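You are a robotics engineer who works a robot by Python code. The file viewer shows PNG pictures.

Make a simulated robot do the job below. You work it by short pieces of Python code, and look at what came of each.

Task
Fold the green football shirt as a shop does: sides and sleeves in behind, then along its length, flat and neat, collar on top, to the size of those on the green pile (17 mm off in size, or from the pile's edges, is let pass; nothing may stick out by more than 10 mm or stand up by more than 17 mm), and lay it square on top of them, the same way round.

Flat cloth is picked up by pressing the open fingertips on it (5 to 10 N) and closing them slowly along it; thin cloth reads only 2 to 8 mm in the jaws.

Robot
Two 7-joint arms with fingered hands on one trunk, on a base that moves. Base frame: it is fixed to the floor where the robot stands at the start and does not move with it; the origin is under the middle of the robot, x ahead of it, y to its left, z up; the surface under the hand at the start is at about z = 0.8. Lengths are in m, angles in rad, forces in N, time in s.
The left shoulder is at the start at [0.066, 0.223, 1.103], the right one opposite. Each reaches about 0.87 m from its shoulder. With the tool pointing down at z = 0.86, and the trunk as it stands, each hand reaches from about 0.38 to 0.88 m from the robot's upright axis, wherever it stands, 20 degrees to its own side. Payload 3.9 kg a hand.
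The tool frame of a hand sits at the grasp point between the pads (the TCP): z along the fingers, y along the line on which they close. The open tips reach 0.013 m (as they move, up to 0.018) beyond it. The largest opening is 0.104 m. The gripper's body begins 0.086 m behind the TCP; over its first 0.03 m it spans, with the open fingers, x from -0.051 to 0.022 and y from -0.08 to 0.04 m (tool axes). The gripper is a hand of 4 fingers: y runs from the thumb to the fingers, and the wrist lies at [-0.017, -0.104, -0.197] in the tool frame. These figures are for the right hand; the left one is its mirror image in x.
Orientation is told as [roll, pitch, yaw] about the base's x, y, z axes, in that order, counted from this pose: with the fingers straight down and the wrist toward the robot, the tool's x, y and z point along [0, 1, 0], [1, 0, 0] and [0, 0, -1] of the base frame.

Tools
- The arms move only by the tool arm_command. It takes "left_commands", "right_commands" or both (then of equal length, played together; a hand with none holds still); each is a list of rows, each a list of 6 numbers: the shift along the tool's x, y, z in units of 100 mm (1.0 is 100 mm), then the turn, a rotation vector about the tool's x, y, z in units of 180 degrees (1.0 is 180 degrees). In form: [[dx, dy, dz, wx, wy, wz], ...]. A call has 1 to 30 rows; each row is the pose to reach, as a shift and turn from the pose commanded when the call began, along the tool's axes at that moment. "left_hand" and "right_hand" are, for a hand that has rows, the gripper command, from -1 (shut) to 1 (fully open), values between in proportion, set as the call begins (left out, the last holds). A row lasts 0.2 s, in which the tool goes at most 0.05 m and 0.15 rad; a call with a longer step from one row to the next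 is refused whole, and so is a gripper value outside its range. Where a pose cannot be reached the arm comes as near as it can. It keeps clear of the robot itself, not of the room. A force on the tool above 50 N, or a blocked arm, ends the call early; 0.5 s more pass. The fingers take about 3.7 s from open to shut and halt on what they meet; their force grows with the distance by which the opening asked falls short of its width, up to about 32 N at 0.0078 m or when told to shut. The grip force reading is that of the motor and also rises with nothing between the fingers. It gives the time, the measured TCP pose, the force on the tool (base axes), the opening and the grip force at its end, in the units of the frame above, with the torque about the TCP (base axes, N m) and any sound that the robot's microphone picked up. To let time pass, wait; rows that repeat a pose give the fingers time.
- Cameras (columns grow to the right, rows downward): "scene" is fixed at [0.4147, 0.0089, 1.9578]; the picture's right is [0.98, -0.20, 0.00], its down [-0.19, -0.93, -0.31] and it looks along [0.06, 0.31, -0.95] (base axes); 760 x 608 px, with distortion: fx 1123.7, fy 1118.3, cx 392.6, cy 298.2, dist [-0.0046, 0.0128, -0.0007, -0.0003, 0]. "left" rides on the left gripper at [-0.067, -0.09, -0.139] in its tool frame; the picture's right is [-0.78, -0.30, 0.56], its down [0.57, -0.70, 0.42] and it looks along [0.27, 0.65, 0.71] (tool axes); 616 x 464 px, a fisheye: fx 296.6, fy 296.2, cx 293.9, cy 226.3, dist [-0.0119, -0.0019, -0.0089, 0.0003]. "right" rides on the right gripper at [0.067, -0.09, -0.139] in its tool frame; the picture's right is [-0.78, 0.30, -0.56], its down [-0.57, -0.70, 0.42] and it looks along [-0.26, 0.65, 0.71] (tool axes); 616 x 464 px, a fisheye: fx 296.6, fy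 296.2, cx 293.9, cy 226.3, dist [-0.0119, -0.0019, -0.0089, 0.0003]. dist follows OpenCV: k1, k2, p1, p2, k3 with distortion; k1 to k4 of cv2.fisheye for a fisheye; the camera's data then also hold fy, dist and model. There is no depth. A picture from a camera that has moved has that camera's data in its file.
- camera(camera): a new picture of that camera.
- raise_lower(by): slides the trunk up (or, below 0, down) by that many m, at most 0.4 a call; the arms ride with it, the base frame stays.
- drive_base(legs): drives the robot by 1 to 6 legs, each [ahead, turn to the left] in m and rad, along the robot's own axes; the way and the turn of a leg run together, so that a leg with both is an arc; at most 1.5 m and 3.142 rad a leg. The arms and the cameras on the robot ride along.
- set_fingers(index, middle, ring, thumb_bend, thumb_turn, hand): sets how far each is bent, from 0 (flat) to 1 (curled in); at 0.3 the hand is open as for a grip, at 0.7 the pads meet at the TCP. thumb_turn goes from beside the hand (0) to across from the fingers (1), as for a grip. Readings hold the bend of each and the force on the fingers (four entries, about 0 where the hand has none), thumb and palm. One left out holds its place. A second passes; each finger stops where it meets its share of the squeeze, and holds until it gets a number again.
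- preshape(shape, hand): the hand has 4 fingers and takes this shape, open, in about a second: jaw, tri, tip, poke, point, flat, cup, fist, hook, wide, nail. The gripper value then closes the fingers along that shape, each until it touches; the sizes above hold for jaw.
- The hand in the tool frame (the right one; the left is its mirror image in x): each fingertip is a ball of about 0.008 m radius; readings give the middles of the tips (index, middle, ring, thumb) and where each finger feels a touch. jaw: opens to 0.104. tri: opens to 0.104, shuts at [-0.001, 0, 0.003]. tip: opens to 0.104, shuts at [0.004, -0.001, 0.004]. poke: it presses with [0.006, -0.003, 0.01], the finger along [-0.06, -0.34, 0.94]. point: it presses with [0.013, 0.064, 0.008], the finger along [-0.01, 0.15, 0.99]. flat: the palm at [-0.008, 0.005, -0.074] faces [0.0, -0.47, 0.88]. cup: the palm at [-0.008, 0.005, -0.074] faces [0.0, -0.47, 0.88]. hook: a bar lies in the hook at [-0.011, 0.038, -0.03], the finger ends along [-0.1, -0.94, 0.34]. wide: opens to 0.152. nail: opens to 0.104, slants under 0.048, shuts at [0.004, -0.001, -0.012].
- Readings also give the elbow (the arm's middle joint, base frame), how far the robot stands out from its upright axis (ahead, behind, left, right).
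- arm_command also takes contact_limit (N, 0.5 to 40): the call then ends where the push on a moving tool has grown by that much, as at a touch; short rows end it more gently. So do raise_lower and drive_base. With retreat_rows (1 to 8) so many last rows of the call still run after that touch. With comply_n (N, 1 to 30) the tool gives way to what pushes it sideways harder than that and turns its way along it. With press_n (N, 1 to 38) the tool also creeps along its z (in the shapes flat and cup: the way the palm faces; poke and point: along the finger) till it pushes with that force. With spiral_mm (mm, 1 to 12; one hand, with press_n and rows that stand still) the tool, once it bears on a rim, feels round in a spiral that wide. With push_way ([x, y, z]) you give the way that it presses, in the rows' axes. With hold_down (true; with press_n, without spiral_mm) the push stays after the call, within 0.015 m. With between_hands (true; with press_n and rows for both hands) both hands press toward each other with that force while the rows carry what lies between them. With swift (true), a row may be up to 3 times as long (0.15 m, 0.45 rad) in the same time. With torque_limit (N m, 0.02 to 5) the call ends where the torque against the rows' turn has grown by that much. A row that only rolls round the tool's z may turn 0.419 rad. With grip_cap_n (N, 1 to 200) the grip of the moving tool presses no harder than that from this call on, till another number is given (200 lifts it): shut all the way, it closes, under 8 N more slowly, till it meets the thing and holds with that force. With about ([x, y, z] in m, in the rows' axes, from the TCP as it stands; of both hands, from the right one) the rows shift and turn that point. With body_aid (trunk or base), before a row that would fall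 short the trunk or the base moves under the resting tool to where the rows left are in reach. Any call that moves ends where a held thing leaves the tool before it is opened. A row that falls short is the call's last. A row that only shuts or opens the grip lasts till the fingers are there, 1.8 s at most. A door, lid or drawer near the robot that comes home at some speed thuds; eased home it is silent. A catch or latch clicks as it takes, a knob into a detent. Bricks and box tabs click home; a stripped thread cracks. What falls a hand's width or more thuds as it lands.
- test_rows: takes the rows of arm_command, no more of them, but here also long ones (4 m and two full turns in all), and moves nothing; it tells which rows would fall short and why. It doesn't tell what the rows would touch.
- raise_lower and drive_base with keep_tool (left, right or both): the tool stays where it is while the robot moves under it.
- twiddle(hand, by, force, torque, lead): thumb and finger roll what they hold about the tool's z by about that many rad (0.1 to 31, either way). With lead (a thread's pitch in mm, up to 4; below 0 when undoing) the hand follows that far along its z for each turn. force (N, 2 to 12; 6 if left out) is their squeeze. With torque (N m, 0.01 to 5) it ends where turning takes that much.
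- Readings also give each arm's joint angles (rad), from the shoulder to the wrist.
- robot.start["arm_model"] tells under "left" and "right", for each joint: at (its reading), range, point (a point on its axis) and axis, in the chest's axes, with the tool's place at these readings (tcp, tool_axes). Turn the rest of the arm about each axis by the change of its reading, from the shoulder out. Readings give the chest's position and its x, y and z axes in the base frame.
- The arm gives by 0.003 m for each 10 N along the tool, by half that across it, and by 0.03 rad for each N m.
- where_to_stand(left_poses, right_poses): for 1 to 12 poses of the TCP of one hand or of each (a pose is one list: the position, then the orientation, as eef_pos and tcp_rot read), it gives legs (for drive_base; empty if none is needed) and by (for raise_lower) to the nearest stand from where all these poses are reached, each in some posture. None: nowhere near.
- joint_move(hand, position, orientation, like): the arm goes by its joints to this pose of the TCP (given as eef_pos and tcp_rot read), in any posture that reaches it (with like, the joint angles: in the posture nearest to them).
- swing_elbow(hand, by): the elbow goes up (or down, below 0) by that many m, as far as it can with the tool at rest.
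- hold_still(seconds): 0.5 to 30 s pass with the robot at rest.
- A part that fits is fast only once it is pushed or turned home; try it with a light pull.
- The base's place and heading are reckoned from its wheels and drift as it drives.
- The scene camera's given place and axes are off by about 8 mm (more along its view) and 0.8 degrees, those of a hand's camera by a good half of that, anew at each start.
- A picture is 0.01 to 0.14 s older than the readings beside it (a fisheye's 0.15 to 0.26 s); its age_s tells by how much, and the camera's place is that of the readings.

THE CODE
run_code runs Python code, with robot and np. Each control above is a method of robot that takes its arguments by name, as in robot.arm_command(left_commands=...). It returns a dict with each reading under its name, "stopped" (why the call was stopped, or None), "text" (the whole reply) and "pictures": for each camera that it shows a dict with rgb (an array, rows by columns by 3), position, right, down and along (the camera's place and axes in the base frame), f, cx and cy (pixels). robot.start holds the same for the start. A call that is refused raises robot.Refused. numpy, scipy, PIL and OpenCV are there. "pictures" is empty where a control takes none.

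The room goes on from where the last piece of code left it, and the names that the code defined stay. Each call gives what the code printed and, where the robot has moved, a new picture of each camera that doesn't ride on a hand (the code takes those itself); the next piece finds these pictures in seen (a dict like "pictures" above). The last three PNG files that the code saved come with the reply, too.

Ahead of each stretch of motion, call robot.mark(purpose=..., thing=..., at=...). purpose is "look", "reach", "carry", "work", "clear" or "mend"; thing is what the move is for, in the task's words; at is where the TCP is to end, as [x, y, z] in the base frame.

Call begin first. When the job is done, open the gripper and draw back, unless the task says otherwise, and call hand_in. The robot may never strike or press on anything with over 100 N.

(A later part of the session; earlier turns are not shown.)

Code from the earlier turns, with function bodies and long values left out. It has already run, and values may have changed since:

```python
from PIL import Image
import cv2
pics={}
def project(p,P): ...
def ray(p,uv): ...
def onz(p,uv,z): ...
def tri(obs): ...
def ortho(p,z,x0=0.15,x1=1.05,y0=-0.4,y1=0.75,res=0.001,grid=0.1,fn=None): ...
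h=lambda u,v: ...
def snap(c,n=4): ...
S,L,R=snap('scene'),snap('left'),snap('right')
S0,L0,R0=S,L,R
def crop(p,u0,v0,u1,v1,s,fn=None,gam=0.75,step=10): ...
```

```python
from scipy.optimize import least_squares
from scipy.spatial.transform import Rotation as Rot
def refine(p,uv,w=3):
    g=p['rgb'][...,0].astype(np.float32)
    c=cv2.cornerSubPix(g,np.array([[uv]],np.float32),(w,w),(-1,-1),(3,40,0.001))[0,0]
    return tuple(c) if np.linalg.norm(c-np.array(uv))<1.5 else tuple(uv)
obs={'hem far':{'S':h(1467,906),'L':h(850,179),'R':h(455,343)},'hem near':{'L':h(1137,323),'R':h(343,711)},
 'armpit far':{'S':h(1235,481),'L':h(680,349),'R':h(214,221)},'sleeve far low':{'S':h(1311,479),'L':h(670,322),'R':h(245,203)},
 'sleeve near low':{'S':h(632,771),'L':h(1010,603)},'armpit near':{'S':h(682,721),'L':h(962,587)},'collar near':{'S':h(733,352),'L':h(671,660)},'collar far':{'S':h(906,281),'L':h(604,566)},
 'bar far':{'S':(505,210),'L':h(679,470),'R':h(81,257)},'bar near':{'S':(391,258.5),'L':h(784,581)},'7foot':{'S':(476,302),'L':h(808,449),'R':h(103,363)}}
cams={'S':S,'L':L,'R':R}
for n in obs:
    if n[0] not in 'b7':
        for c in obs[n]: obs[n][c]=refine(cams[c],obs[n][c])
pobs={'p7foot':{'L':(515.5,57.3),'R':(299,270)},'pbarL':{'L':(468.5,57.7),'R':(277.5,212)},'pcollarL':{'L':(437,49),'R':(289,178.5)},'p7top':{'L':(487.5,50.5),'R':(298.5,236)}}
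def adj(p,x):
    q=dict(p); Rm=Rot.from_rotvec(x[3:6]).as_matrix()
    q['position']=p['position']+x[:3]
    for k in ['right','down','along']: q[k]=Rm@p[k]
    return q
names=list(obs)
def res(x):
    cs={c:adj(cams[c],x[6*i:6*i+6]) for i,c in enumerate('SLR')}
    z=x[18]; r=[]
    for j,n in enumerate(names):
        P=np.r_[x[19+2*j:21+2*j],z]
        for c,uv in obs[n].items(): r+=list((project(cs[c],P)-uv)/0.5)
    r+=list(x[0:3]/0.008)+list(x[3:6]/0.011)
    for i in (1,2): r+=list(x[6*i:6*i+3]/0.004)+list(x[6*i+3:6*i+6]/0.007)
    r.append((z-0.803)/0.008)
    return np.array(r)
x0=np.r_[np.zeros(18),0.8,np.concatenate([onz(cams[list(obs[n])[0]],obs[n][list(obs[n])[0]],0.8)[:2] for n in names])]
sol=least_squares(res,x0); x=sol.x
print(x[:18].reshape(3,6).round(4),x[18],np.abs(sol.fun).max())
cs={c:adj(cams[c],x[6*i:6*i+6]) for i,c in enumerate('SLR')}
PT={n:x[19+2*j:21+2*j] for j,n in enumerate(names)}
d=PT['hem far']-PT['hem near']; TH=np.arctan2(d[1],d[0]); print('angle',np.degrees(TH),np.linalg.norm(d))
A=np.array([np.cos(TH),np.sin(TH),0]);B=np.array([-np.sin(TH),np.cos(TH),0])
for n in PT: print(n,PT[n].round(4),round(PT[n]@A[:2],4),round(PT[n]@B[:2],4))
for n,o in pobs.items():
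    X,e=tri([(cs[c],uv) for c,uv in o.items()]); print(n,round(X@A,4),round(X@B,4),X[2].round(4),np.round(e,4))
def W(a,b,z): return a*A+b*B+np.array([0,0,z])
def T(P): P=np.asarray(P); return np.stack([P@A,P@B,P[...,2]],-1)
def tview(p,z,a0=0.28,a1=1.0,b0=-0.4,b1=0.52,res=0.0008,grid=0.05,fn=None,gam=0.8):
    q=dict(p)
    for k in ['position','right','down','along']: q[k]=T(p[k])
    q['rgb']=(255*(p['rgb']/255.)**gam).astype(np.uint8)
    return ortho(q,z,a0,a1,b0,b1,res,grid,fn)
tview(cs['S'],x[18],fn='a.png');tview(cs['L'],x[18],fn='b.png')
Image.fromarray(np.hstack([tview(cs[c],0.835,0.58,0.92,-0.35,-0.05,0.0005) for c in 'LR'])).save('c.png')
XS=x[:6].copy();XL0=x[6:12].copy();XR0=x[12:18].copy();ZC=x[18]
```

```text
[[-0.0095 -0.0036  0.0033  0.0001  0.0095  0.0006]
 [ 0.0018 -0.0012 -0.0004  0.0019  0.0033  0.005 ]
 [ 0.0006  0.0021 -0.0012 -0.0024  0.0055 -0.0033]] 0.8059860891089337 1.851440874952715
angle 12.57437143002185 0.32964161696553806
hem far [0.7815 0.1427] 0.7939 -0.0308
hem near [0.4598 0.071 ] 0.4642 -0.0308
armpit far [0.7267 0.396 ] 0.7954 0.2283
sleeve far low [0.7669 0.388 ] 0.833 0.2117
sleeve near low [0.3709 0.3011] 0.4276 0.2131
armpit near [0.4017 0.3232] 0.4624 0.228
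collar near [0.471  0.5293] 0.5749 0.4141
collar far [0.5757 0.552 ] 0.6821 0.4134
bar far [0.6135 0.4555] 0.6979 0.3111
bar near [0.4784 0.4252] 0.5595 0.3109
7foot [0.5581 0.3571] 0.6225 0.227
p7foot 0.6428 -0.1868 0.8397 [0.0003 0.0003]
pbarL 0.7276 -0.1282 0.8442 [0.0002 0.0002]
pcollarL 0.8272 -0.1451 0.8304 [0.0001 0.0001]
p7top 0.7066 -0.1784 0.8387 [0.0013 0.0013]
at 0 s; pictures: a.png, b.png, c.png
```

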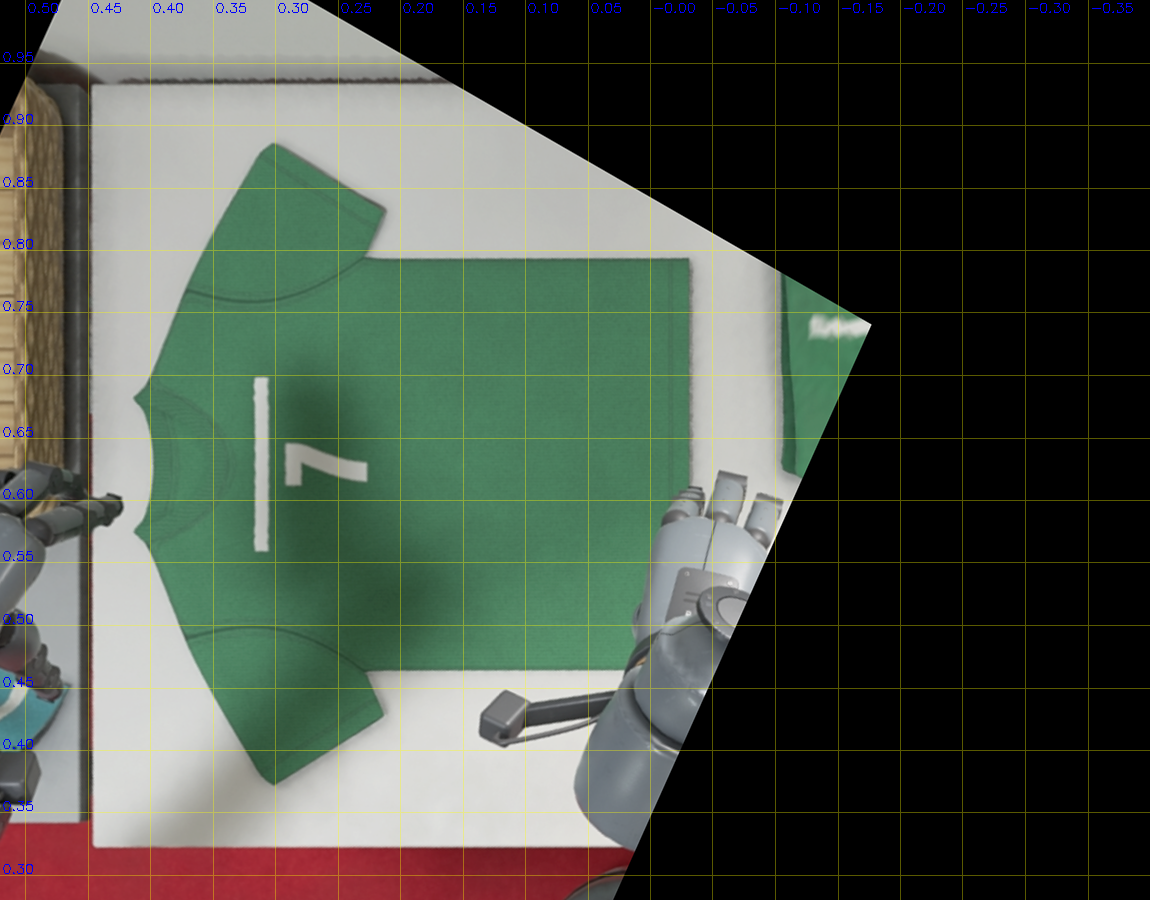

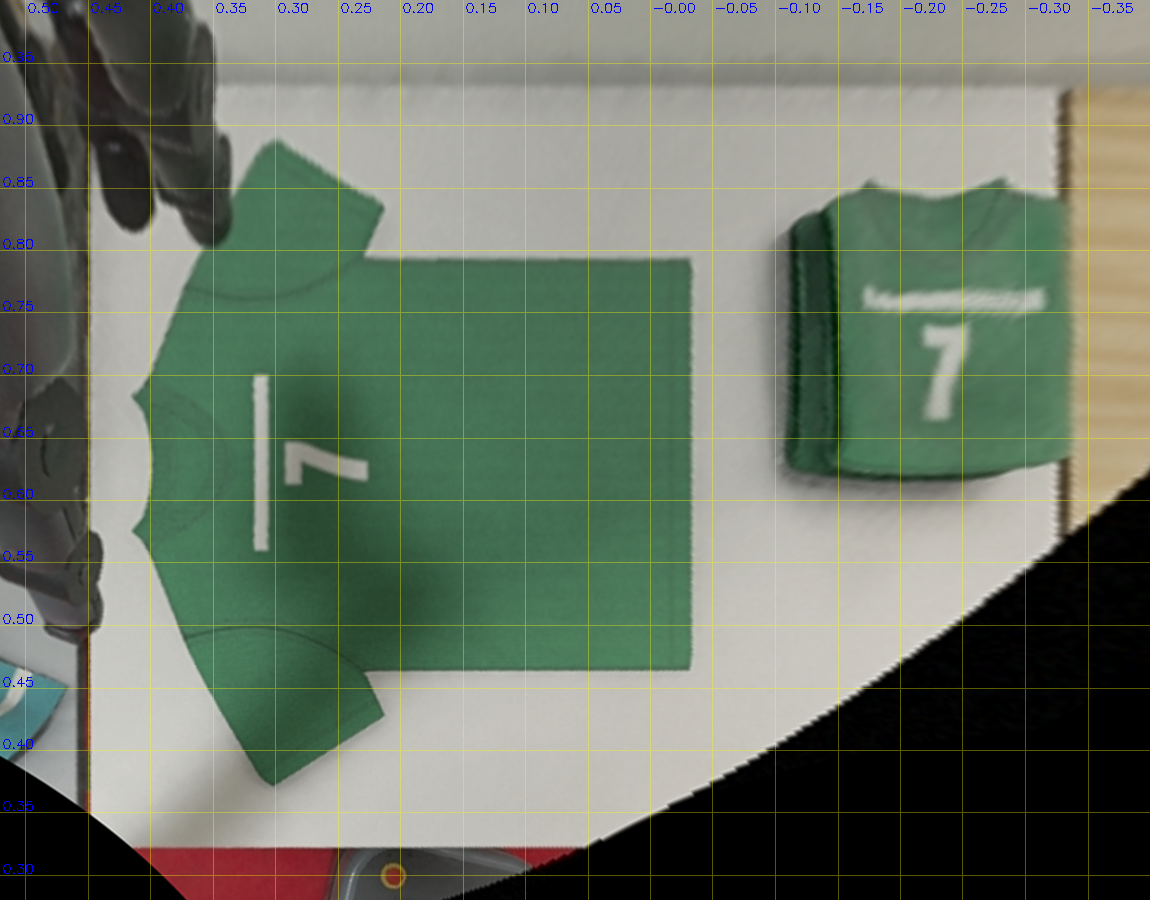

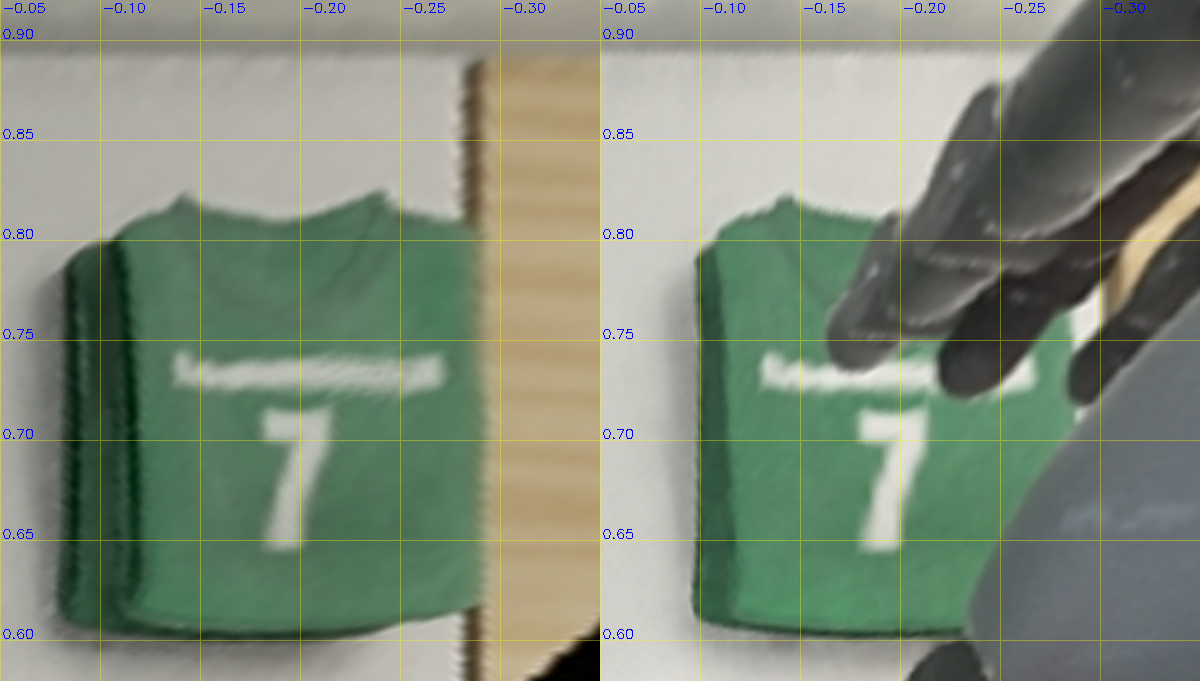

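```python
AM=robot.start['arm_model']
R0m=np.array([[0,1,0],[1,0,0],[0,0,-1.]]).T
def rpy2R(r): return Rot.from_euler('xyz',r).as_matrix()@R0m
def R2rpy(Rm): return Rot.from_matrix(Rm@R0m.T).as_euler('xyz')
def rv(ax,t):
    K=np.array([[0,-ax[2],ax[1]],[ax[2],0,-ax[0]],[-ax[1],ax[0],0]]); return np.eye(3)+np.sin(t)*K+(1-np.cos(t))*K@K
MD={s:dict(at=np.array(m['at']),rng=np.array(m['range']),pt=np.array(m['point']),ax=np.array(m['axis'])/np.linalg.norm(m['axis'],axis=1,keepdims=True),tcp=np.array(m['tcp']),R=Rot.from_matrix(np.array(m['tool_axes']).T).as_matrix()) for s,m in AM.items()}
def fk(s,q):
    m=MD[s];Rm=np.eye(3);t=np.zeros(3);pts=[];axs=[]
    for i in range(7):
        pts.append(Rm@m['pt'][i]+t);axs.append(Rm@m['ax'][i])
        Ri=rv(m['ax'][i],q[i]-m['at'][i]); t=t+Rm@(m['pt'][i]-Ri@m['pt'][i]); Rm=Rm@Ri
    return Rm@m['tcp']+t,Rm@m['R'],np.array(pts),np.array(axs)
def ik(s,P,Rt,q0,it=60):
    m=MD[s];q=q0.copy();lo=m['rng'][:,0]+0.05;hi=m['rng'][:,1]-0.05;mid=(lo+hi)/2
    for k in range(it):
        p,Rm,pts,axs=fk(s,q)
        e=np.r_[P-p,0.3*Rot.from_matrix(Rt@Rm.T).as_rotvec()]
        if k>8 and np.linalg.norm(e)<3e-4: break
        J=np.vstack([np.cross(axs,p-pts).T,0.3*axs.T])
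        Ji=J.T@np.linalg.inv(J@J.T+2e-4*np.eye(6))
        g=-((q-mid)/(hi-mid))**5*0.15*(k<it*0.6)
        dq=Ji@e+(np.eye(7)-Ji@J)@g
        n=np.abs(dq).max(); q=np.clip(q+dq*min(1,0.25/max(n,1e-9)),lo,hi)
    return q,np.linalg.norm(e),pts
def TR(yaw,tilt=0,lean=0):
    # yaw in table axes (deg); tilt: fingers point ahead; lean: wrist to the left (+)
    return rv([0,0,1],TH+np.radians(yaw))@rv([0,1,0],-np.radians(tilt))@rv([1,0,0],-np.radians(lean))@R0m
def chk(s,P,Rt,head=0,zc=1.105,q0=None,xy=(0,0)):
    Rz=rv([0,0,1],-np.radians(head))
    q,e,pts=ik(s,Rz@(P-np.array([xy[0],xy[1],zc])),Rz@Rt,MD[s]['at'] if q0 is None else q0)
    m=MD[s]; marg=np.minimum(q-m['rng'][:,0],m['rng'][:,1]-q)
    return q,e,marg,pts
print(TR(0,30)[:,2],TR(0,0,10)[:,2])
def mn(psi):
    p=np.radians(psi); return np.array([np.cos(p),np.sin(p)]),np.array([np.sin(p),-np.cos(p)])
for psi,c in [(90,(0.56,0.16)),(75,(0.57,0.16)),(60,(0.60,0.15)),(45,(0.62,0.15))]:
    m,n=mn(psi);c=np.array(c);print('psi',psi)
    for s,sg in (('left',1),('right',-1)):
        out=[];q=None
        for nn,z,tl in [(-0.11,1.18,0),(0.11,1.0,0),(-0.075,0.83,30)]:
            q,e,mg,pts=chk(s,W(*(c+sg*0.186*m+nn*n),z),TR(psi-90,tl),q0=q); out.append(f'e{e*1000:.0f} m{mg.min():.2f}(j{mg.argmin()+1}) wr{pts[5].round(2)}')
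        print(' lay',s,out)
    for head in (0,20,40):
        out=[]
        for s,sg in (('left',1),('right',-1)):
            q,e,mg,pts=chk(s,W(*(c-sg*0.07*n),0.815),TR(psi,0,sg*10),head); out.append(f'{s} e{e*1000:.0f} m{mg.min():.2f}(j{mg.argmin()+1}) el{pts[3].round(2)} wr{pts[5].round(2)}')
        print(' F3 head',head,out)
```

```text
[ 0.48800712  0.10885334 -0.8660254 ] [ 0.03780437 -0.16948309 -0.98480775]
psi 90
 lay left ['e0 m0.14(j6) wr[0.26 0.43 0.27]', 'e0 m0.43(j2) wr[0.47 0.48 0.09]', 'e0 m0.13(j4) wr[ 0.21  0.42 -0.16]']
 lay right ['e0 m0.40(j6) wr[0.35 0.03 0.27]', 'e0 m0.63(j7) wr[0.56 0.08 0.09]', 'e0 m0.07(j5) wr[ 0.3   0.02 -0.16]']
 F3 head 0 ['left e72 m0.05(j7) el[ 0.25  0.46 -0.05] wr[ 0.41  0.15 -0.1 ]', 'right e624 m0.05(j3) el[ 0.33 -0.05 -0.  ] wr[ 0.6   0.17 -0.03]']
 F3 head 20 ['left e29 m0.05(j7) el[ 0.35  0.33 -0.04] wr[ 0.44 -0.   -0.1 ]', 'right e438 m0.05(j7) el[ 0.36 -0.12 -0.05] wr[ 0.67  0.01 -0.09]']
 F3 head 40 ['left e0 m0.05(j6) el[ 0.37  0.19 -0.06] wr[ 0.42 -0.15 -0.1 ]', 'right e349 m0.05(j7) el[ 0.32 -0.35 -0.11] wr[ 0.65 -0.27 -0.1 ]']
psi 75
 lay left ['e0 m0.28(j6) wr[0.32 0.49 0.27]', 'e0 m0.17(j2) wr[0.54 0.48 0.09]', 'e0 m0.34(j4) wr[ 0.27  0.49 -0.16]']
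 lay right ['e0 m0.26(j6) wr[0.3  0.09 0.27]', 'e0 m0.73(j6) wr[0.52 0.08 0.09]', 'e0 m0.37(j6) wr[ 0.25  0.09 -0.16]']
 F3 head 0 ['left e1 m0.05(j6) el[ 0.21  0.48 -0.05] wr[ 0.4   0.18 -0.1 ]', 'right e422 m0.05(j7) el[ 0.34 -0.08 -0.02] wr[ 0.6   0.15 -0.08]']
 F3 head 20 ['left e0 m0.05(j6) el[ 0.32  0.37 -0.07] wr[ 0.43  0.03 -0.1 ]', 'right e345 m0.05(j7) el[ 0.37 -0.2  -0.07] wr[ 0.68 -0.06 -0.1 ]']
 F3 head 40 ['left e0 m0.05(j6) el[ 0.34  0.22 -0.13] wr[ 0.42 -0.12 -0.1 ]', 'right e249 m0.05(j7) el[ 0.29 -0.4  -0.11] wr[ 0.61 -0.28 -0.1 ]']
psi 60
 lay left ['e0 m0.61(j2) wr[0.41 0.53 0.27]', 'e137 m0.05(j2) wr[0.55 0.54 0.16]', 'e0 m0.24(j5) wr[ 0.36  0.55 -0.16]']
 lay right ['e0 m0.16(j6) wr[0.29 0.15 0.27]', 'e0 m0.61(j6) wr[0.5  0.08 0.09]', 'e0 m0.32(j6) wr[ 0.24  0.16 -0.16]']
 F3 head 0 ['left e0 m0.10(j6) el[ 0.17  0.46 -0.14] wr[ 0.41  0.21 -0.1 ]', 'right e327 m0.05(j7) el[ 0.33 -0.06 -0.05] wr[ 0.6   0.14 -0.09]']
 F3 head 20 ['left e0 m0.13(j6) el[ 0.29  0.37 -0.15] wr[ 0.46  0.06 -0.1 ]', 'right e230 m0.05(j7) el[ 0.36 -0.26 -0.08] wr[ 0.66 -0.09 -0.1 ]']
 F3 head 40 ['left e0 m0.27(j6) el[ 0.35  0.24 -0.13] wr[ 0.45 -0.1  -0.1 ]', 'right e162 m0.05(j7) el[ 0.26 -0.43 -0.09] wr[ 0.58 -0.3  -0.1 ]']
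psi 45
 lay left ['e0 m0.27(j6) wr[0.5  0.57 0.27]', 'e0 m0.33(j4) wr[0.69 0.45 0.09]', 'e0 m0.95(j5) wr[ 0.46  0.59 -0.16]']
 lay right ['e0 m0.06(j6) wr[0.28 0.23 0.27]', 'e0 m0.49(j6) wr[0.47 0.11 0.09]', 'e0 m0.08(j2) wr[ 0.24  0.25 -0.16]']
 F3 head 0 ['left e0 m0.27(j4) el[ 0.14  0.48 -0.13] wr[ 0.41  0.26 -0.1 ]', 'right e259 m0.05(j7) el[ 0.32 -0.05 -0.04] wr[ 0.58  0.17 -0.08]']
 F3 head 20 ['left e0 m0.38(j6) el[ 0.28  0.38 -0.14] wr[ 0.48  0.1  -0.1 ]', 'right e99 m0.05(j7) el[ 0.36 -0.3  -0.07] wr[ 0.63 -0.09 -0.1 ]']
 F3 head 40 ['left e0 m0.50(j6) el[ 0.34  0.25 -0.12] wr[ 0.48 -0.07 -0.1 ]', 'right e40 m0.05(j7) el[ 0.26 -0.45 -0.04] wr[ 0.56 -0.3  -0.1 ]']
at 0 s; pictures: none, as the robot has not moved
```

```python
import time
rng=np.random.default_rng(0)
def sols(s,P,Rt,head=0,zc=1.105,n=14,xy=(0,0)):
    out=[]
    for i in range(n):
        q0=MD[s]['rng'][:,0]+rng.uniform(0.2,0.8,7)*(MD[s]['rng'][:,1]-MD[s]['rng'][:,0])
        q,e,mg,pts=chk(s,P,Rt,head,zc,q0,xy)
        if e<0.002: out.append((mg.min(),q,pts))
    out.sort(key=lambda o:-o[0])
    best={}
    for o in out: best.setdefault(np.sign(o[1][5]),o)
    return best
t0=time.time()
for psi,c in [(90,(0.52,0.16)),(75,(0.55,0.16)),(60,(0.58,0.15)),(45,(0.60,0.15))]:
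    m,n=mn(psi);c=np.array(c)
    for head in (0,20,40):
        for s,sg in (('right',-1),):
            b=sols(s,W(*(c-sg*0.07*n),0.815),TR(psi,0,sg*10),head)
            print(psi,head,s,[(round(o[0],2),o[1].round(2),o[2][3].round(2)) for o in b.values()])
print(time.time()-t0)
```

```text
90 0 right []
90 20 right [(np.float64(0.59), array([ 1.08,  0.19, -0.55,  0.7 , -1.8 ,  1.35,  2.15]), array([ 0.35, -0.21, -0.12])), (np.float64(0.56), array([ 1.  ,  0.16, -0.58,  1.12,  1.23, -1.42, -0.61]), array([ 0.34, -0.21, -0.14]))]
90 40 right [(np.float64(0.88), array([ 1.06,  1.05, -1.11,  1.63,  1.83, -0.92, -0.42]), array([ 0.29, -0.42, -0.04])), (np.float64(0.11), array([ 1.82,  0.93, -2.46,  1.48,  0.23,  0.6 ,  1.59]), array([ 0.33, -0.35,  0.1 ]))]
75 0 right []
75 20 right [(np.float64(0.94), array([ 1.33,  0.54, -1.29,  1.24,  1.82, -0.87, -0.33]), array([ 0.37, -0.28, -0.03])), (np.float64(0.62), array([ 1.22,  0.45, -1.18,  0.82, -1.23,  1.  ,  2.39]), array([ 0.37, -0.26, -0.07]))]
75 40 right [(np.float64(0.83), array([ 0.74,  0.96, -0.72,  1.68,  1.44, -1.05, -0.13]), array([ 0.26, -0.42, -0.11])), (np.float64(0.6), array([ 1.27,  1.15, -1.6 ,  1.36, -0.81,  0.67,  2.4 ]), array([ 0.29, -0.43,  0.01]))]
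60 0 right [(np.float64(0.17), array([ 1.5 , -0.23, -0.98,  0.36,  1.62, -0.99, -0.53]), array([ 0.33, -0.06, -0.04]))]
60 20 right [(np.float64(1.05), array([ 1.29,  0.65, -1.31,  1.37,  1.6 , -0.77,  0.03]), array([ 0.36, -0.31, -0.04])), (np.float64(0.36), array([ 1.31,  0.61, -1.42,  0.97, -1.11,  0.77,  2.64]), array([ 0.37, -0.3 , -0.04]))]
60 40 right [(np.float64(0.78), array([ 0.52,  0.78, -0.4 ,  1.73,  1.09, -1.2 ,  0.06]), array([ 0.23, -0.4 , -0.17])), (np.float64(0.25), array([ 0.51,  0.59, -0.08,  1.38, -2.11,  1.33,  2.75]), array([ 0.24, -0.37, -0.19]))]
45 0 right [(np.float64(0.41), array([ 1.34,  0.01, -1.14,  0.86,  1.36, -0.87,  0.06]), array([ 0.36, -0.13, -0.07])), (np.float64(0.26), array([ 1.29, -0.14, -0.56,  0.37, -2.02,  0.97,  2.65]), array([ 0.34, -0.1 , -0.07]))]
45 20 right [(np.float64(1.01), array([ 1.36,  0.73, -1.49,  1.5 ,  1.37, -0.63,  0.53]), array([ 0.36, -0.33, -0.01]))]
45 40 right [(np.float64(0.7), array([ 0.41,  0.61, -0.26,  1.79,  0.77, -1.31,  0.25]), array([ 0.22, -0.37, -0.21])), (np.float64(0.18), array([ 0.45,  0.14,  0.37,  1.57, -2.68,  1.53,  2.73]), array([ 0.23, -0.26, -0.25]))]
2.395578384399414
at 0 s; pictures: none, as the robot has not moved
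```

```python
from scipy.spatial.transform import Slerp
ST=robot.start
CMD={s:(np.array(ST[s+'_eef_pos']),rpy2R(ST[s+'_tcp_rot'])) for s in ('left','right')}
def rows(s,poses,frm=None):
    P0,Rc=frm or CMD[s]
    return [list(np.r_[Rc.T@(P-P0)/0.1,Rot.from_matrix(Rc.T@Rm).as_rotvec()/np.pi]) for P,Rm in poses]
def test(l=None,r=None):
    kw={}
    if l: kw['left_commands']=rows('left',l)
    if r: kw['right_commands']=rows('right',r)
    return robot.test_rows(**kw)['text']
for sep,lean in [(0.2,0),(0.17,0),(0.14,0),(0.14,10),(0.14,15),(0.14,20),(0.12,15)]:
    l=[(W(0.55,0.1+0.15,1.0),TR(0,0,lean)),(W(0.55,0.1+sep/2,0.95),TR(0,0,lean))]
    r=[(W(0.55,0.1-0.15,1.0),TR(0,0,-lean)),(W(0.55,0.1-sep/2,0.95),TR(0,0,-lean))]
    print(sep,lean,test(l,r))
```

```text
0.2 0 every row is in reach
left fingertips at the last pose, as now bent (base frame): [[0.553, 0.316, 0.946], [0.549, 0.339, 0.945], [0.544, 0.362, 0.949], [0.435, 0.302, 0.948]]
right fingertips at the last pose, as now bent (base frame): [[0.591, 0.144, 0.946], [0.597, 0.122, 0.945], [0.602, 0.098, 0.949], [0.478, 0.107, 0.948]]
0.17 0 every row is in reach
left fingertips at the last pose, as now bent (base frame): [[0.557, 0.302, 0.946], [0.552, 0.324, 0.945], [0.547, 0.348, 0.949], [0.438, 0.287, 0.948]]
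right fingertips at the last pose, as now bent (base frame): [[0.588, 0.159, 0.946], [0.594, 0.137, 0.945], [0.598, 0.113, 0.949], [0.474, 0.121, 0.948]]
0.14 0 every row is in reach
left fingertips at the last pose, as now bent (base frame): [[0.56, 0.287, 0.946], [0.556, 0.31, 0.945], [0.551, 0.333, 0.949], [0.441, 0.273, 0.948]]
right fingertips at the last pose, as now bent (base frame): [[0.585, 0.173, 0.946], [0.591, 0.151, 0.945], [0.595, 0.128, 0.949], [0.471, 0.136, 0.948]]
0.14 10 every row is in reach
left fingertips at the last pose, as now bent (base frame): [[0.56, 0.287, 0.948], [0.556, 0.309, 0.943], [0.551, 0.332, 0.943], [0.441, 0.272, 0.948]]
right fingertips at the last pose, as now bent (base frame): [[0.585, 0.174, 0.948], [0.591, 0.152, 0.943], [0.595, 0.128, 0.943], [0.471, 0.136, 0.948]]
0.14 15 every row is in reach
left fingertips at the last pose, as now bent (base frame): [[0.56, 0.287, 0.949], [0.556, 0.308, 0.942], [0.551, 0.332, 0.94], [0.441, 0.272, 0.948]]
right fingertips at the last pose, as now bent (base frame): [[0.585, 0.174, 0.949], [0.59, 0.153, 0.942], [0.595, 0.129, 0.94], [0.471, 0.136, 0.948]]
0.14 20 every row is in reach
left fingertips at the last pose, as now bent (base frame): [[0.56, 0.287, 0.95], [0.556, 0.308, 0.942], [0.551, 0.331, 0.937], [0.441, 0.272, 0.948]]
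right fingertips at the last pose, as now bent (base frame): [[0.585, 0.174, 0.95], [0.59, 0.153, 0.942], [0.595, 0.13, 0.937], [0.471, 0.136, 0.948]]
0.12 15 every row is in reach
left fingertips at the last pose, as now bent (base frame): [[0.562, 0.277, 0.949], [0.558, 0.298, 0.942], [0.553, 0.322, 0.94], [0.443, 0.263, 0.948]]
right fingertips at the last pose, as now bent (base frame): [[0.582, 0.184, 0.949], [0.588, 0.162, 0.942], [0.593, 0.139, 0.94], [0.469, 0.146, 0.948]]
at 0 s; pictures: scene
```

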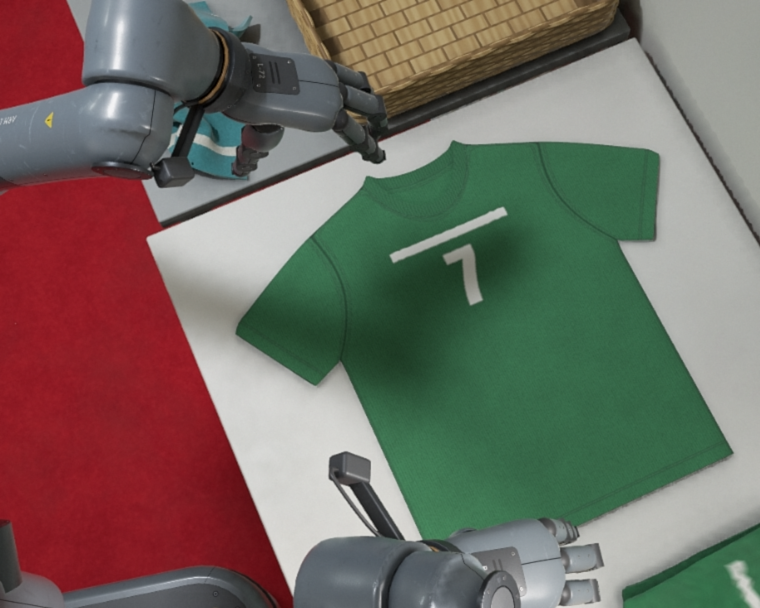

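```python
def op1(psi,c,tl=30,half=0.186):
    m,n=mn(psi);c=np.array(c);out={}
    for s,sg in (('left',1),('right',-1)):
        g=np.array([0.537,0.18+sg*half])
        ps=[(W(*g,0.86),TR(0)),(W(*g,0.818),TR(0)),(W(*(g+[0.03,0]),1.0),TR(0,10))]
        ps+=[(W(*(c+sg*half*m+nn*n),z),TR(psi-90,t)) for nn,z,t in [(-0.11,1.18,15),(0,1.1,15),(0.11,1.0,15),(0.02,0.94,22),(-0.075,0.83,tl),(-0.13,0.87,tl)]]
        out[s]=ps
    return out
for psi,c in [(75,(0.58,0.15)),(60,(0.60,0.13)),(52,(0.60,0.11)),(45,(0.60,0.09)),(45,(0.63,0.10)),(35,(0.63,0.08))]:
    o=op1(psi,c); t=test(o['left'],o['right']); print(psi,c,'\n'.join(l for l in t.split('\n') if 'fingertips' not in l))
```

```text
75 (0.58, 0.15) every row is in reach
60 (0.6, 0.13) every row is in reach
52 (0.6, 0.11) right hand would fall short: row 9 (row 9: the arm would meet the robot's body; short by 0.027 m and 0.0 rad; the last pose is in reach with the trunk moved by -0.2 m; with body_aid the robot looks for a place from which the rows are in reach)
45 (0.6, 0.09) right hand would fall short: row 8, 9 (row 8: the arm would meet the robot's body; short by 0.023 m and 0.017 rad; the last pose is in reach with the trunk moved by -0.25 m; with body_aid the robot looks for a place from which the rows are in reach)
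45 (0.63, 0.1) right hand would fall short: row 8, 9 (row 8: the arm would meet the robot's body; short by 0.012 m and 0.017 rad; the last pose is in reach with the trunk moved by -0.25 m; with body_aid the robot looks for a place from which the rows are in reach)
35 (0.63, 0.08) right hand would fall short: row 8, 9 (row 8: the arm would meet the robot's body; short by 0.108 m and 0.105 rad; no clear posture reaches the last pose from here; it does with the tool turned by [0.349, 0.384, 0.0] rad about the base axes; with body_aid the robot looks for a place from which the rows are in reach)
at 0 s; pictures: scene
```

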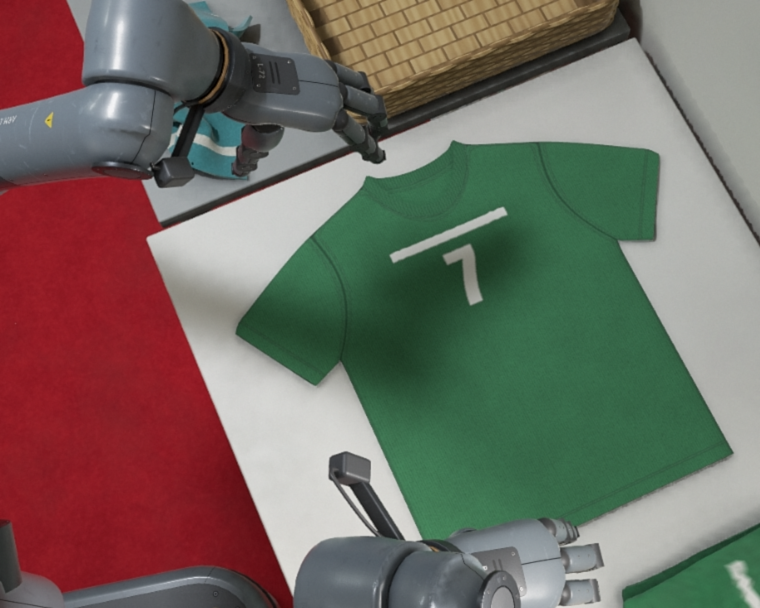

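```python
from scipy.interpolate import PchipInterpolator
SIDES=('left','right')
def show(r):
    print('t',r['t'],'stopped',r['stopped'])
    for s in SIDES:
        print(s,T(r[s+'_eef_pos']).round(4),'rot',np.degrees(r[s+'_tcp_rot']).round(1),'F',r[s+'_contact_force'],'w',r[s+'_gripper_width'],'g',r[s+'_grip_force'],'ff',r[s+'_finger forces'])
def path(wp,v=0.035,w=0.11,n=None,ease=True):
    # wp: side -> list of (P,R); returns side -> sampled poses, shared timing
    full={s:[CMD[s]]+list(p) for s,p in wp.items()}
    K=len(next(iter(full.values())))
    seg=np.array([max(max(np.linalg.norm(f[i+1][0]-f[i][0])/v,Rot.from_matrix(f[i+1][1]@f[i][1].T).magnitude()/w) for f in full.values()) for i in range(K-1)])+1e-6
    t=np.r_[0,np.cumsum(seg)]
    N=n or max(2,int(np.ceil(t[-1]*(1.25 if ease else 1))))
    u=np.arange(1,N+1)/N
    if ease:
        g=np.linspace(0,1,401); sp=np.clip(np.minimum(g,1-g)/0.2,0.15,1); cs_=np.r_[0,np.cumsum((sp[1:]+sp[:-1])/2)]; u=np.interp(u,g,cs_/cs_[-1])
    out={}
    for s,f in full.items():
        P=PchipInterpolator(t,np.array([p for p,_ in f]))(u*t[-1]) if K>2 else f[0][0]+np.outer(u,f[1][0]-f[0][0])
        Rm=Slerp(t,Rot.from_matrix(np.array([r for _,r in f])))(np.minimum(u*t[-1],t[-1])).as_matrix()
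        out[s]=list(zip(P,Rm))
    return out
LAST=None
def play(ps,quiet=False,**kw):
    global LAST
    N=len(next(iter(ps.values())))
    for i in range(0,N,30):
        k=dict(kw)
        for s in ps: k[s+'_commands']=rows(s,ps[s][i:i+30])
        r=robot.arm_command(**k); LAST=r
        for s in ps:
            if r['stopped'] or 'press_n' in kw: CMD[s]=(np.array(r[s+'_eef_pos']),ps[s][i:i+30][-1][1] if not r['stopped'] else rpy2R(r[s+'_tcp_rot']))
            else: CMD[s]=ps[s][i:i+30][-1]
        if r['stopped']: break
    if not quiet: show(r)
    return r
def gv(w): return float(np.clip(2*w/0.104-1,-1,1))
GL=np.array([0.536,0.361]);GR=np.array([0.536,-0.006])
robot.mark(purpose='reach',thing='green football shirt',at=list(W(*GL,0.85)))
r=play(path({'left':[(W(*GL,0.85),TR(0))],'right':[(W(*GR,0.85),TR(0))]}),left_hand=gv(0.06),right_hand=gv(0.06))
print(r['text'])
S,L,R=snap('scene'),snap('left'),snap('right')
S1,L1,R1=S,L,R
up=lambda p,s=2:cv2.resize(p['rgb'],None,fx=s,fy=s,interpolation=cv2.INTER_CUBIC)
Image.fromarray(up(L)).save('a.png');Image.fromarray(up(R)).save('b.png')
```

```text
t 2.1 stopped None
left [0.5355 0.3612 0.85  ] rot [ 0.   0.1 12.7] F [-0.1, 0.0, 0.2] w 0.0612 g 0.1 ff [0.0, 0.1, 0.1, 0.0, 0.0, 0.0]
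right [ 0.5359 -0.0064  0.8494] rot [ 0.   0.2 12.8] F [0.2, 0.1, -0.1] w 0.0601 g 0.1 ff [0.1, 0.0, 0.1, 0.0, 0.0, 0.0]
t: 2.1
left_eef_pos: [0.444, 0.4691, 0.85]
left_tcp_rot: [0.0, 0.002, 0.222]
left_contact_force: [-0.1, 0.0, 0.2]
left_wrist_torque: [-0.01, 0.0, 0.0]
left_gripper_width: 0.0612
left_grip_force: 0.1
left_shape: jaw
left_bend: [0.47, 0.47, 0.47, 0.46, 0.99]
left_finger forces: [0.0, 0.1, 0.1, 0.0, 0.0, 0.0]
left_fingertips: [[-0.0102, 0.0366, 0.0037], [0.0114, 0.0384, 0.0048], [0.0329, 0.0388, -0.0002], [0.0003, -0.0389, 0.0031]]
left_joint angles: [-0.408, 0.96, 0.363, 2.239, 0.791, -1.253, 0.487]
left_elbow: [-0.0012, 0.463, 0.9539]
right_eef_pos: [0.5244, 0.1104, 0.8494]
right_tcp_rot: [0.0, 0.003, 0.223]
right_contact_force: [0.2, 0.1, -0.1]
right_wrist_torque: [0.0, 0.03, 0.01]
right_gripper_width: 0.0601
right_grip_force: 0.1
right_shape: jaw
right_bend: [0.47, 0.47, 0.47, 0.47, 0.99]
right_finger forces: [0.1, 0.0, 0.1, 0.0, 0.0, 0.0]
right_fingertips: [[0.0098, 0.0371, 0.0037], [-0.0111, 0.0375, 0.004], [-0.0324, 0.0367, 0.0003], [0.0004, -0.0388, 0.0029]]
right_joint angles: [1.484, 0.539, -1.361, 1.616, -2.203, 1.236, -1.862]
right_elbow: [0.3781, -0.261, 1.114]
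left joints allow a turn about the tool's z of: [3.665, -1.222]
right joints allow a turn about the tool's z of: [1.92, -0.698]
trunk travel left (down, up): [-0.555, 0.385]
robot x, y, heading: [0.0004, 0.0005, 0.005]
stands out: [0.6, 0.24, 0.54, 0.32]
chest position: [0.0002, -0.0002, 1.1052]
chest axes: [[1.0, 0.0, 0.0], [0.0, 1.0, 0.0], [0.0, 0.0, 1.0]]
at 2 s; pictures: scene, a.png, b.png
```

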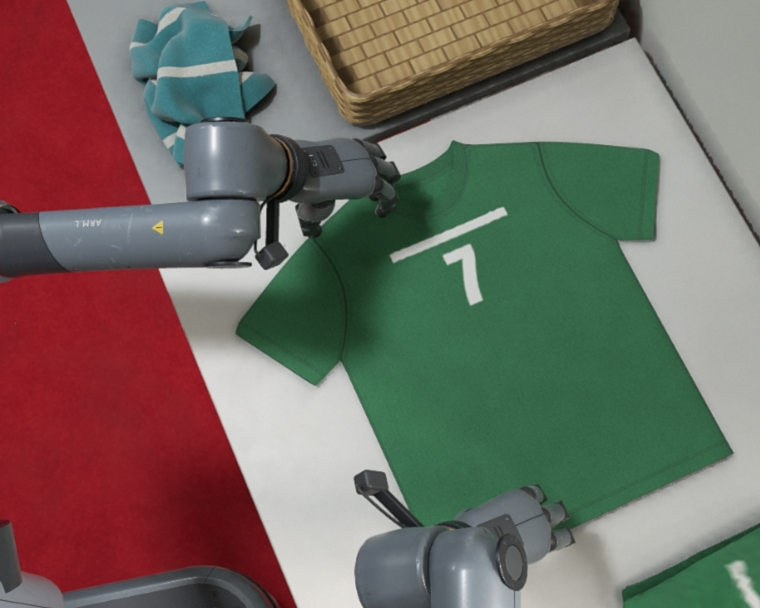

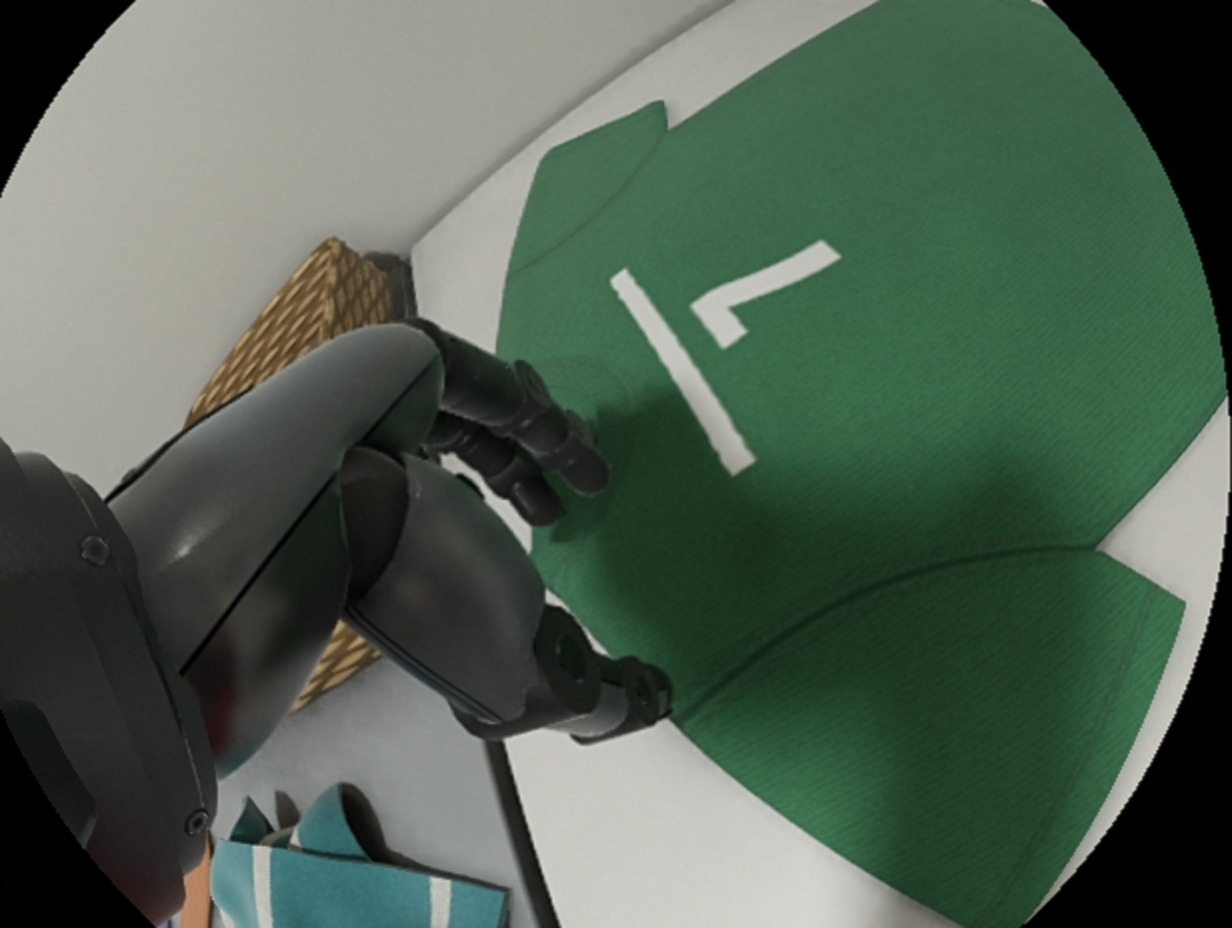

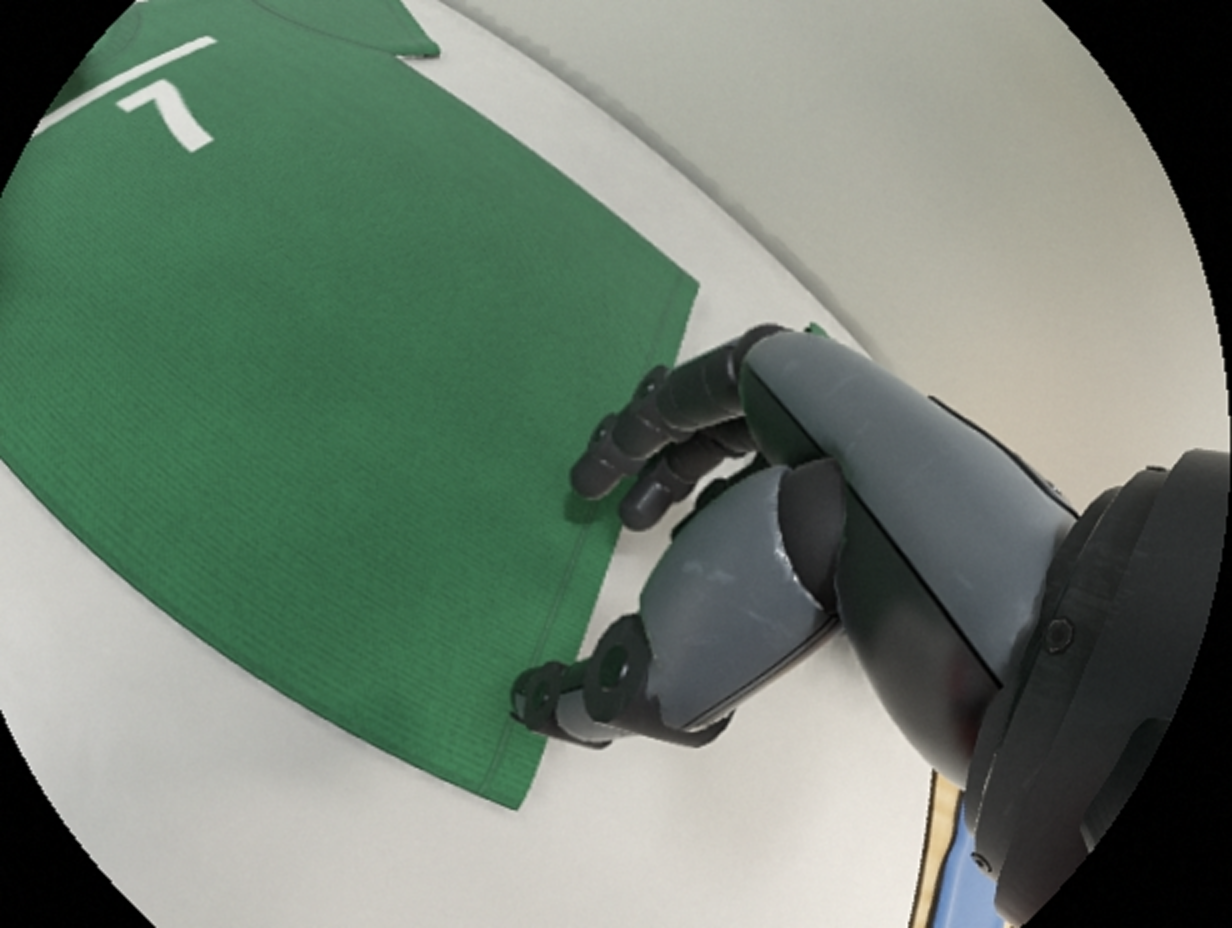

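```python
def camadj(p,x):
    M=np.array([p['right'],p['down'],p['along']]).T
    return adj(p,np.r_[M@x[:3],M@x[3:6]])
ob=[]
for n in obs:
    for c,uv in obs[n].items(): ob.append((n,c+'0',uv))
new={'L1':{'armpit far':h(668,131),'sleeve far low':h(663,100),'sleeve near low':h(1186,603),'armpit near':h(1097,549),'bar far':h(618,274),'bar near':h(744,469),'7foot':h(832,248)},
     'R1':{'hem far':h(699,285),'hem near':h(517,810),'bar far':h(213,39),'7foot':h(203,146)}}
views={'S0':S0,'L0':L0,'R0':R0,'L1':L1,'R1':R1}
for v,o in new.items():
    for n,uv in o.items(): ob.append((n,v,uv if n[0] in 'b7' else refine(views[v],uv)))
def tipsW(r,s): return np.array(r[s+'_eef_pos'])+np.array(r[s+'_fingertips'])@rpy2R(r[s+'_tcp_rot']).T
r1=LAST
tipob=[('L1',tipsW(r1,'left')[0],h(587,474)),('L1',tipsW(r1,'left')[1],h(541,505)),('R1',tipsW(r1,'right')[0],h(593,477)),('R1',tipsW(r1,'right')[1],h(640,509))]
vn=['L0','R0','L1','R1']
def getv(x):
    o={'S0':adj(S0,x[:6])}
    for i,v in enumerate(vn):
        q=camadj(views[v],x[6:12] if v[0]=='L' else x[12:18]); o[v+'m']=q; o[v]=adj(q,x[19+6*i:25+6*i])
    return o
def res(x):
    o=getv(x);z=x[18];r=[]
    for n,v,uv in ob:
        j=names.index(n); r+=list((project(o[v],np.r_[x[43+2*j:45+2*j],z])-uv)/0.6)
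    for v,P,uv in tipob: r+=list((project(o[v+'m'],P)-uv)/2.5)
    r+=list(x[0:3]/0.008)+list(x[3:6]/0.011)
    for i in (1,2): r+=list(x[6*i:6*i+3]/0.003)+list(x[6*i+3:6*i+6]/0.006)
    for i in range(4): r+=list(x[19+6*i:22+6*i]/0.002)+list(x[22+6*i:25+6*i]/0.004)
    r.append((z-0.803)/0.01)
    return np.array(r)
x0=np.r_[np.zeros(18),0.8,np.zeros(24),np.concatenate([PT[n] for n in names])]
sol=least_squares(res,x0); x=sol.x
print(x[:18].reshape(3,6).round(4),x[18],np.abs(sol.fun).max());print(x[19:43].reshape(4,6).round(4))
for j,n in enumerate(names): print(n,T(np.r_[x[43+2*j:45+2*j],0]).round(4)[:2])
XS,XL,XR,ZC=x[:6].copy(),x[6:12].copy(),x[12:18].copy(),x[18]
def cal(c,n=3):
    p=snap(c,n); return adj(p,XS) if c=='scene' else camadj(p,XL if c=='left' else XR)
o=getv(x)
def dots(im,pts,a1,b1,res,col=(255,0,0),rad=0.008):
    for p in pts: cv2.circle(im,(int((b1-p[1])/res),int((a1-p[0])/res)),int(rad/res),col,1)
    return im
i1=dots(tview(o['L1m'],ZC,0.4,0.72,0.2,0.46,0.0005),T(tipsW(r1,'left')),0.72,0.46,0.0005)
i2=dots(tview(o['R1m'],ZC,0.4,0.72,-0.1,0.16,0.0005),T(tipsW(r1,'right')),0.72,0.16,0.0005)
Image.fromarray(np.hstack([i1,i2])).save('a.png')
```

```text
[[-0.0081 -0.0032  0.0057 -0.0006  0.0079  0.0011]
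 [-0.0009 -0.0036  0.0015 -0.0049 -0.0015 -0.0012]
 [ 0.0001 -0.0037  0.0003 -0.0019  0.0018  0.0002]] 0.807393817362793 1.882200607806226
[[ 0.0008 -0.0003  0.0001 -0.0001 -0.0001  0.0016]
 [ 0.0001  0.0001 -0.0013 -0.0016  0.0027 -0.0003]
 [-0.      0.0003 -0.0002  0.0005  0.0022  0.0007]
 [-0.0003  0.0001  0.001   0.0009 -0.0009 -0.0013]]
hem far [ 0.7974 -0.0318]
hem near [ 0.4677 -0.0319]
armpit far [0.7985 0.2277]
sleeve far low [0.8367 0.2113]
sleeve near low [0.4306 0.2116]
armpit near [0.4653 0.228 ]
collar near [0.5778 0.4134]
collar far [0.6851 0.4128]
bar far [0.7009 0.3102]
bar near [0.5623 0.3102]
7foot [0.6254 0.2259]
at 2 s; pictures: a.png
```

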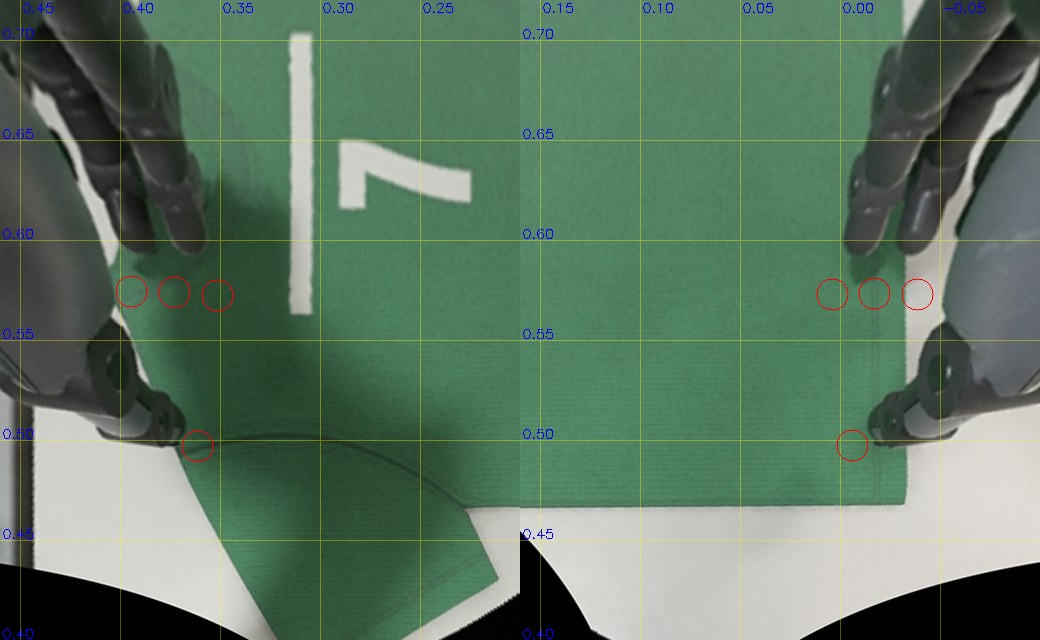

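```python
GL=np.array([0.540,0.361]);GR=np.array([0.540,-0.006])
robot.mark(purpose='reach',thing='green football shirt',at=list(W(*GL,0.817)))
play(path({'left':[(W(*GL,0.826),TR(0))],'right':[(W(*GR,0.826),TR(0))]},n=3))
hold=lambda n,ss=SIDES:{s:[CMD[s]]*n for s in ss}
r=play(hold(5),press_n=7)
print(r['text'][:300])
```

```text
t 3.1 stopped None
left [0.5399 0.3609 0.8256] rot [-0.1  0.1 12.7] F [-0.1, 0.0, 0.3] w 0.0612 g 0.0 ff [0.0, 0.0, 0.0, 0.0, 0.1, 0.0]
right [ 0.54   -0.0056  0.8262] rot [ 0.   0.2 12.7] F [0.0, 0.2, -0.1] w 0.0601 g 0.1 ff [0.1, 0.1, 0.0, 0.0, 0.0, 0.0]
t 4.5 stopped None
left [0.5399 0.3609 0.8168] rot [ 0.  -0.4 12.7] F [-0.3, 0.3, 5.8] w 0.061 g 0.0 ff [0.0, 0.0, 0.1, 0.0, 0.1, 0.0]
right [ 0.5396 -0.0059  0.8166] rot [ 0.1 -0.3 12.7] F [0.7, -0.6, 7.0] w 0.0601 g 0.1 ff [0.0, 0.0, 0.0, 0.0, 0.0, 0.1]
t: 4.5
left_eef_pos: [0.4484, 0.4698, 0.8168]
left_tcp_rot: [0.0, -0.007, 0.222]
left_contact_force: [-0.3, 0.3, 5.8]
left_mean force: [-0.05, 0.08, 1.91]
left_wrist_torque: [0.03, -0.13, 0.0]
left_gripper_width: 0.061
left_grip_force: 0.0
left_shape: jaw
left_bend: [0.47, 0.47, 0.47, 0.46, 0.99]
le
at 5 s; pictures: scene
```

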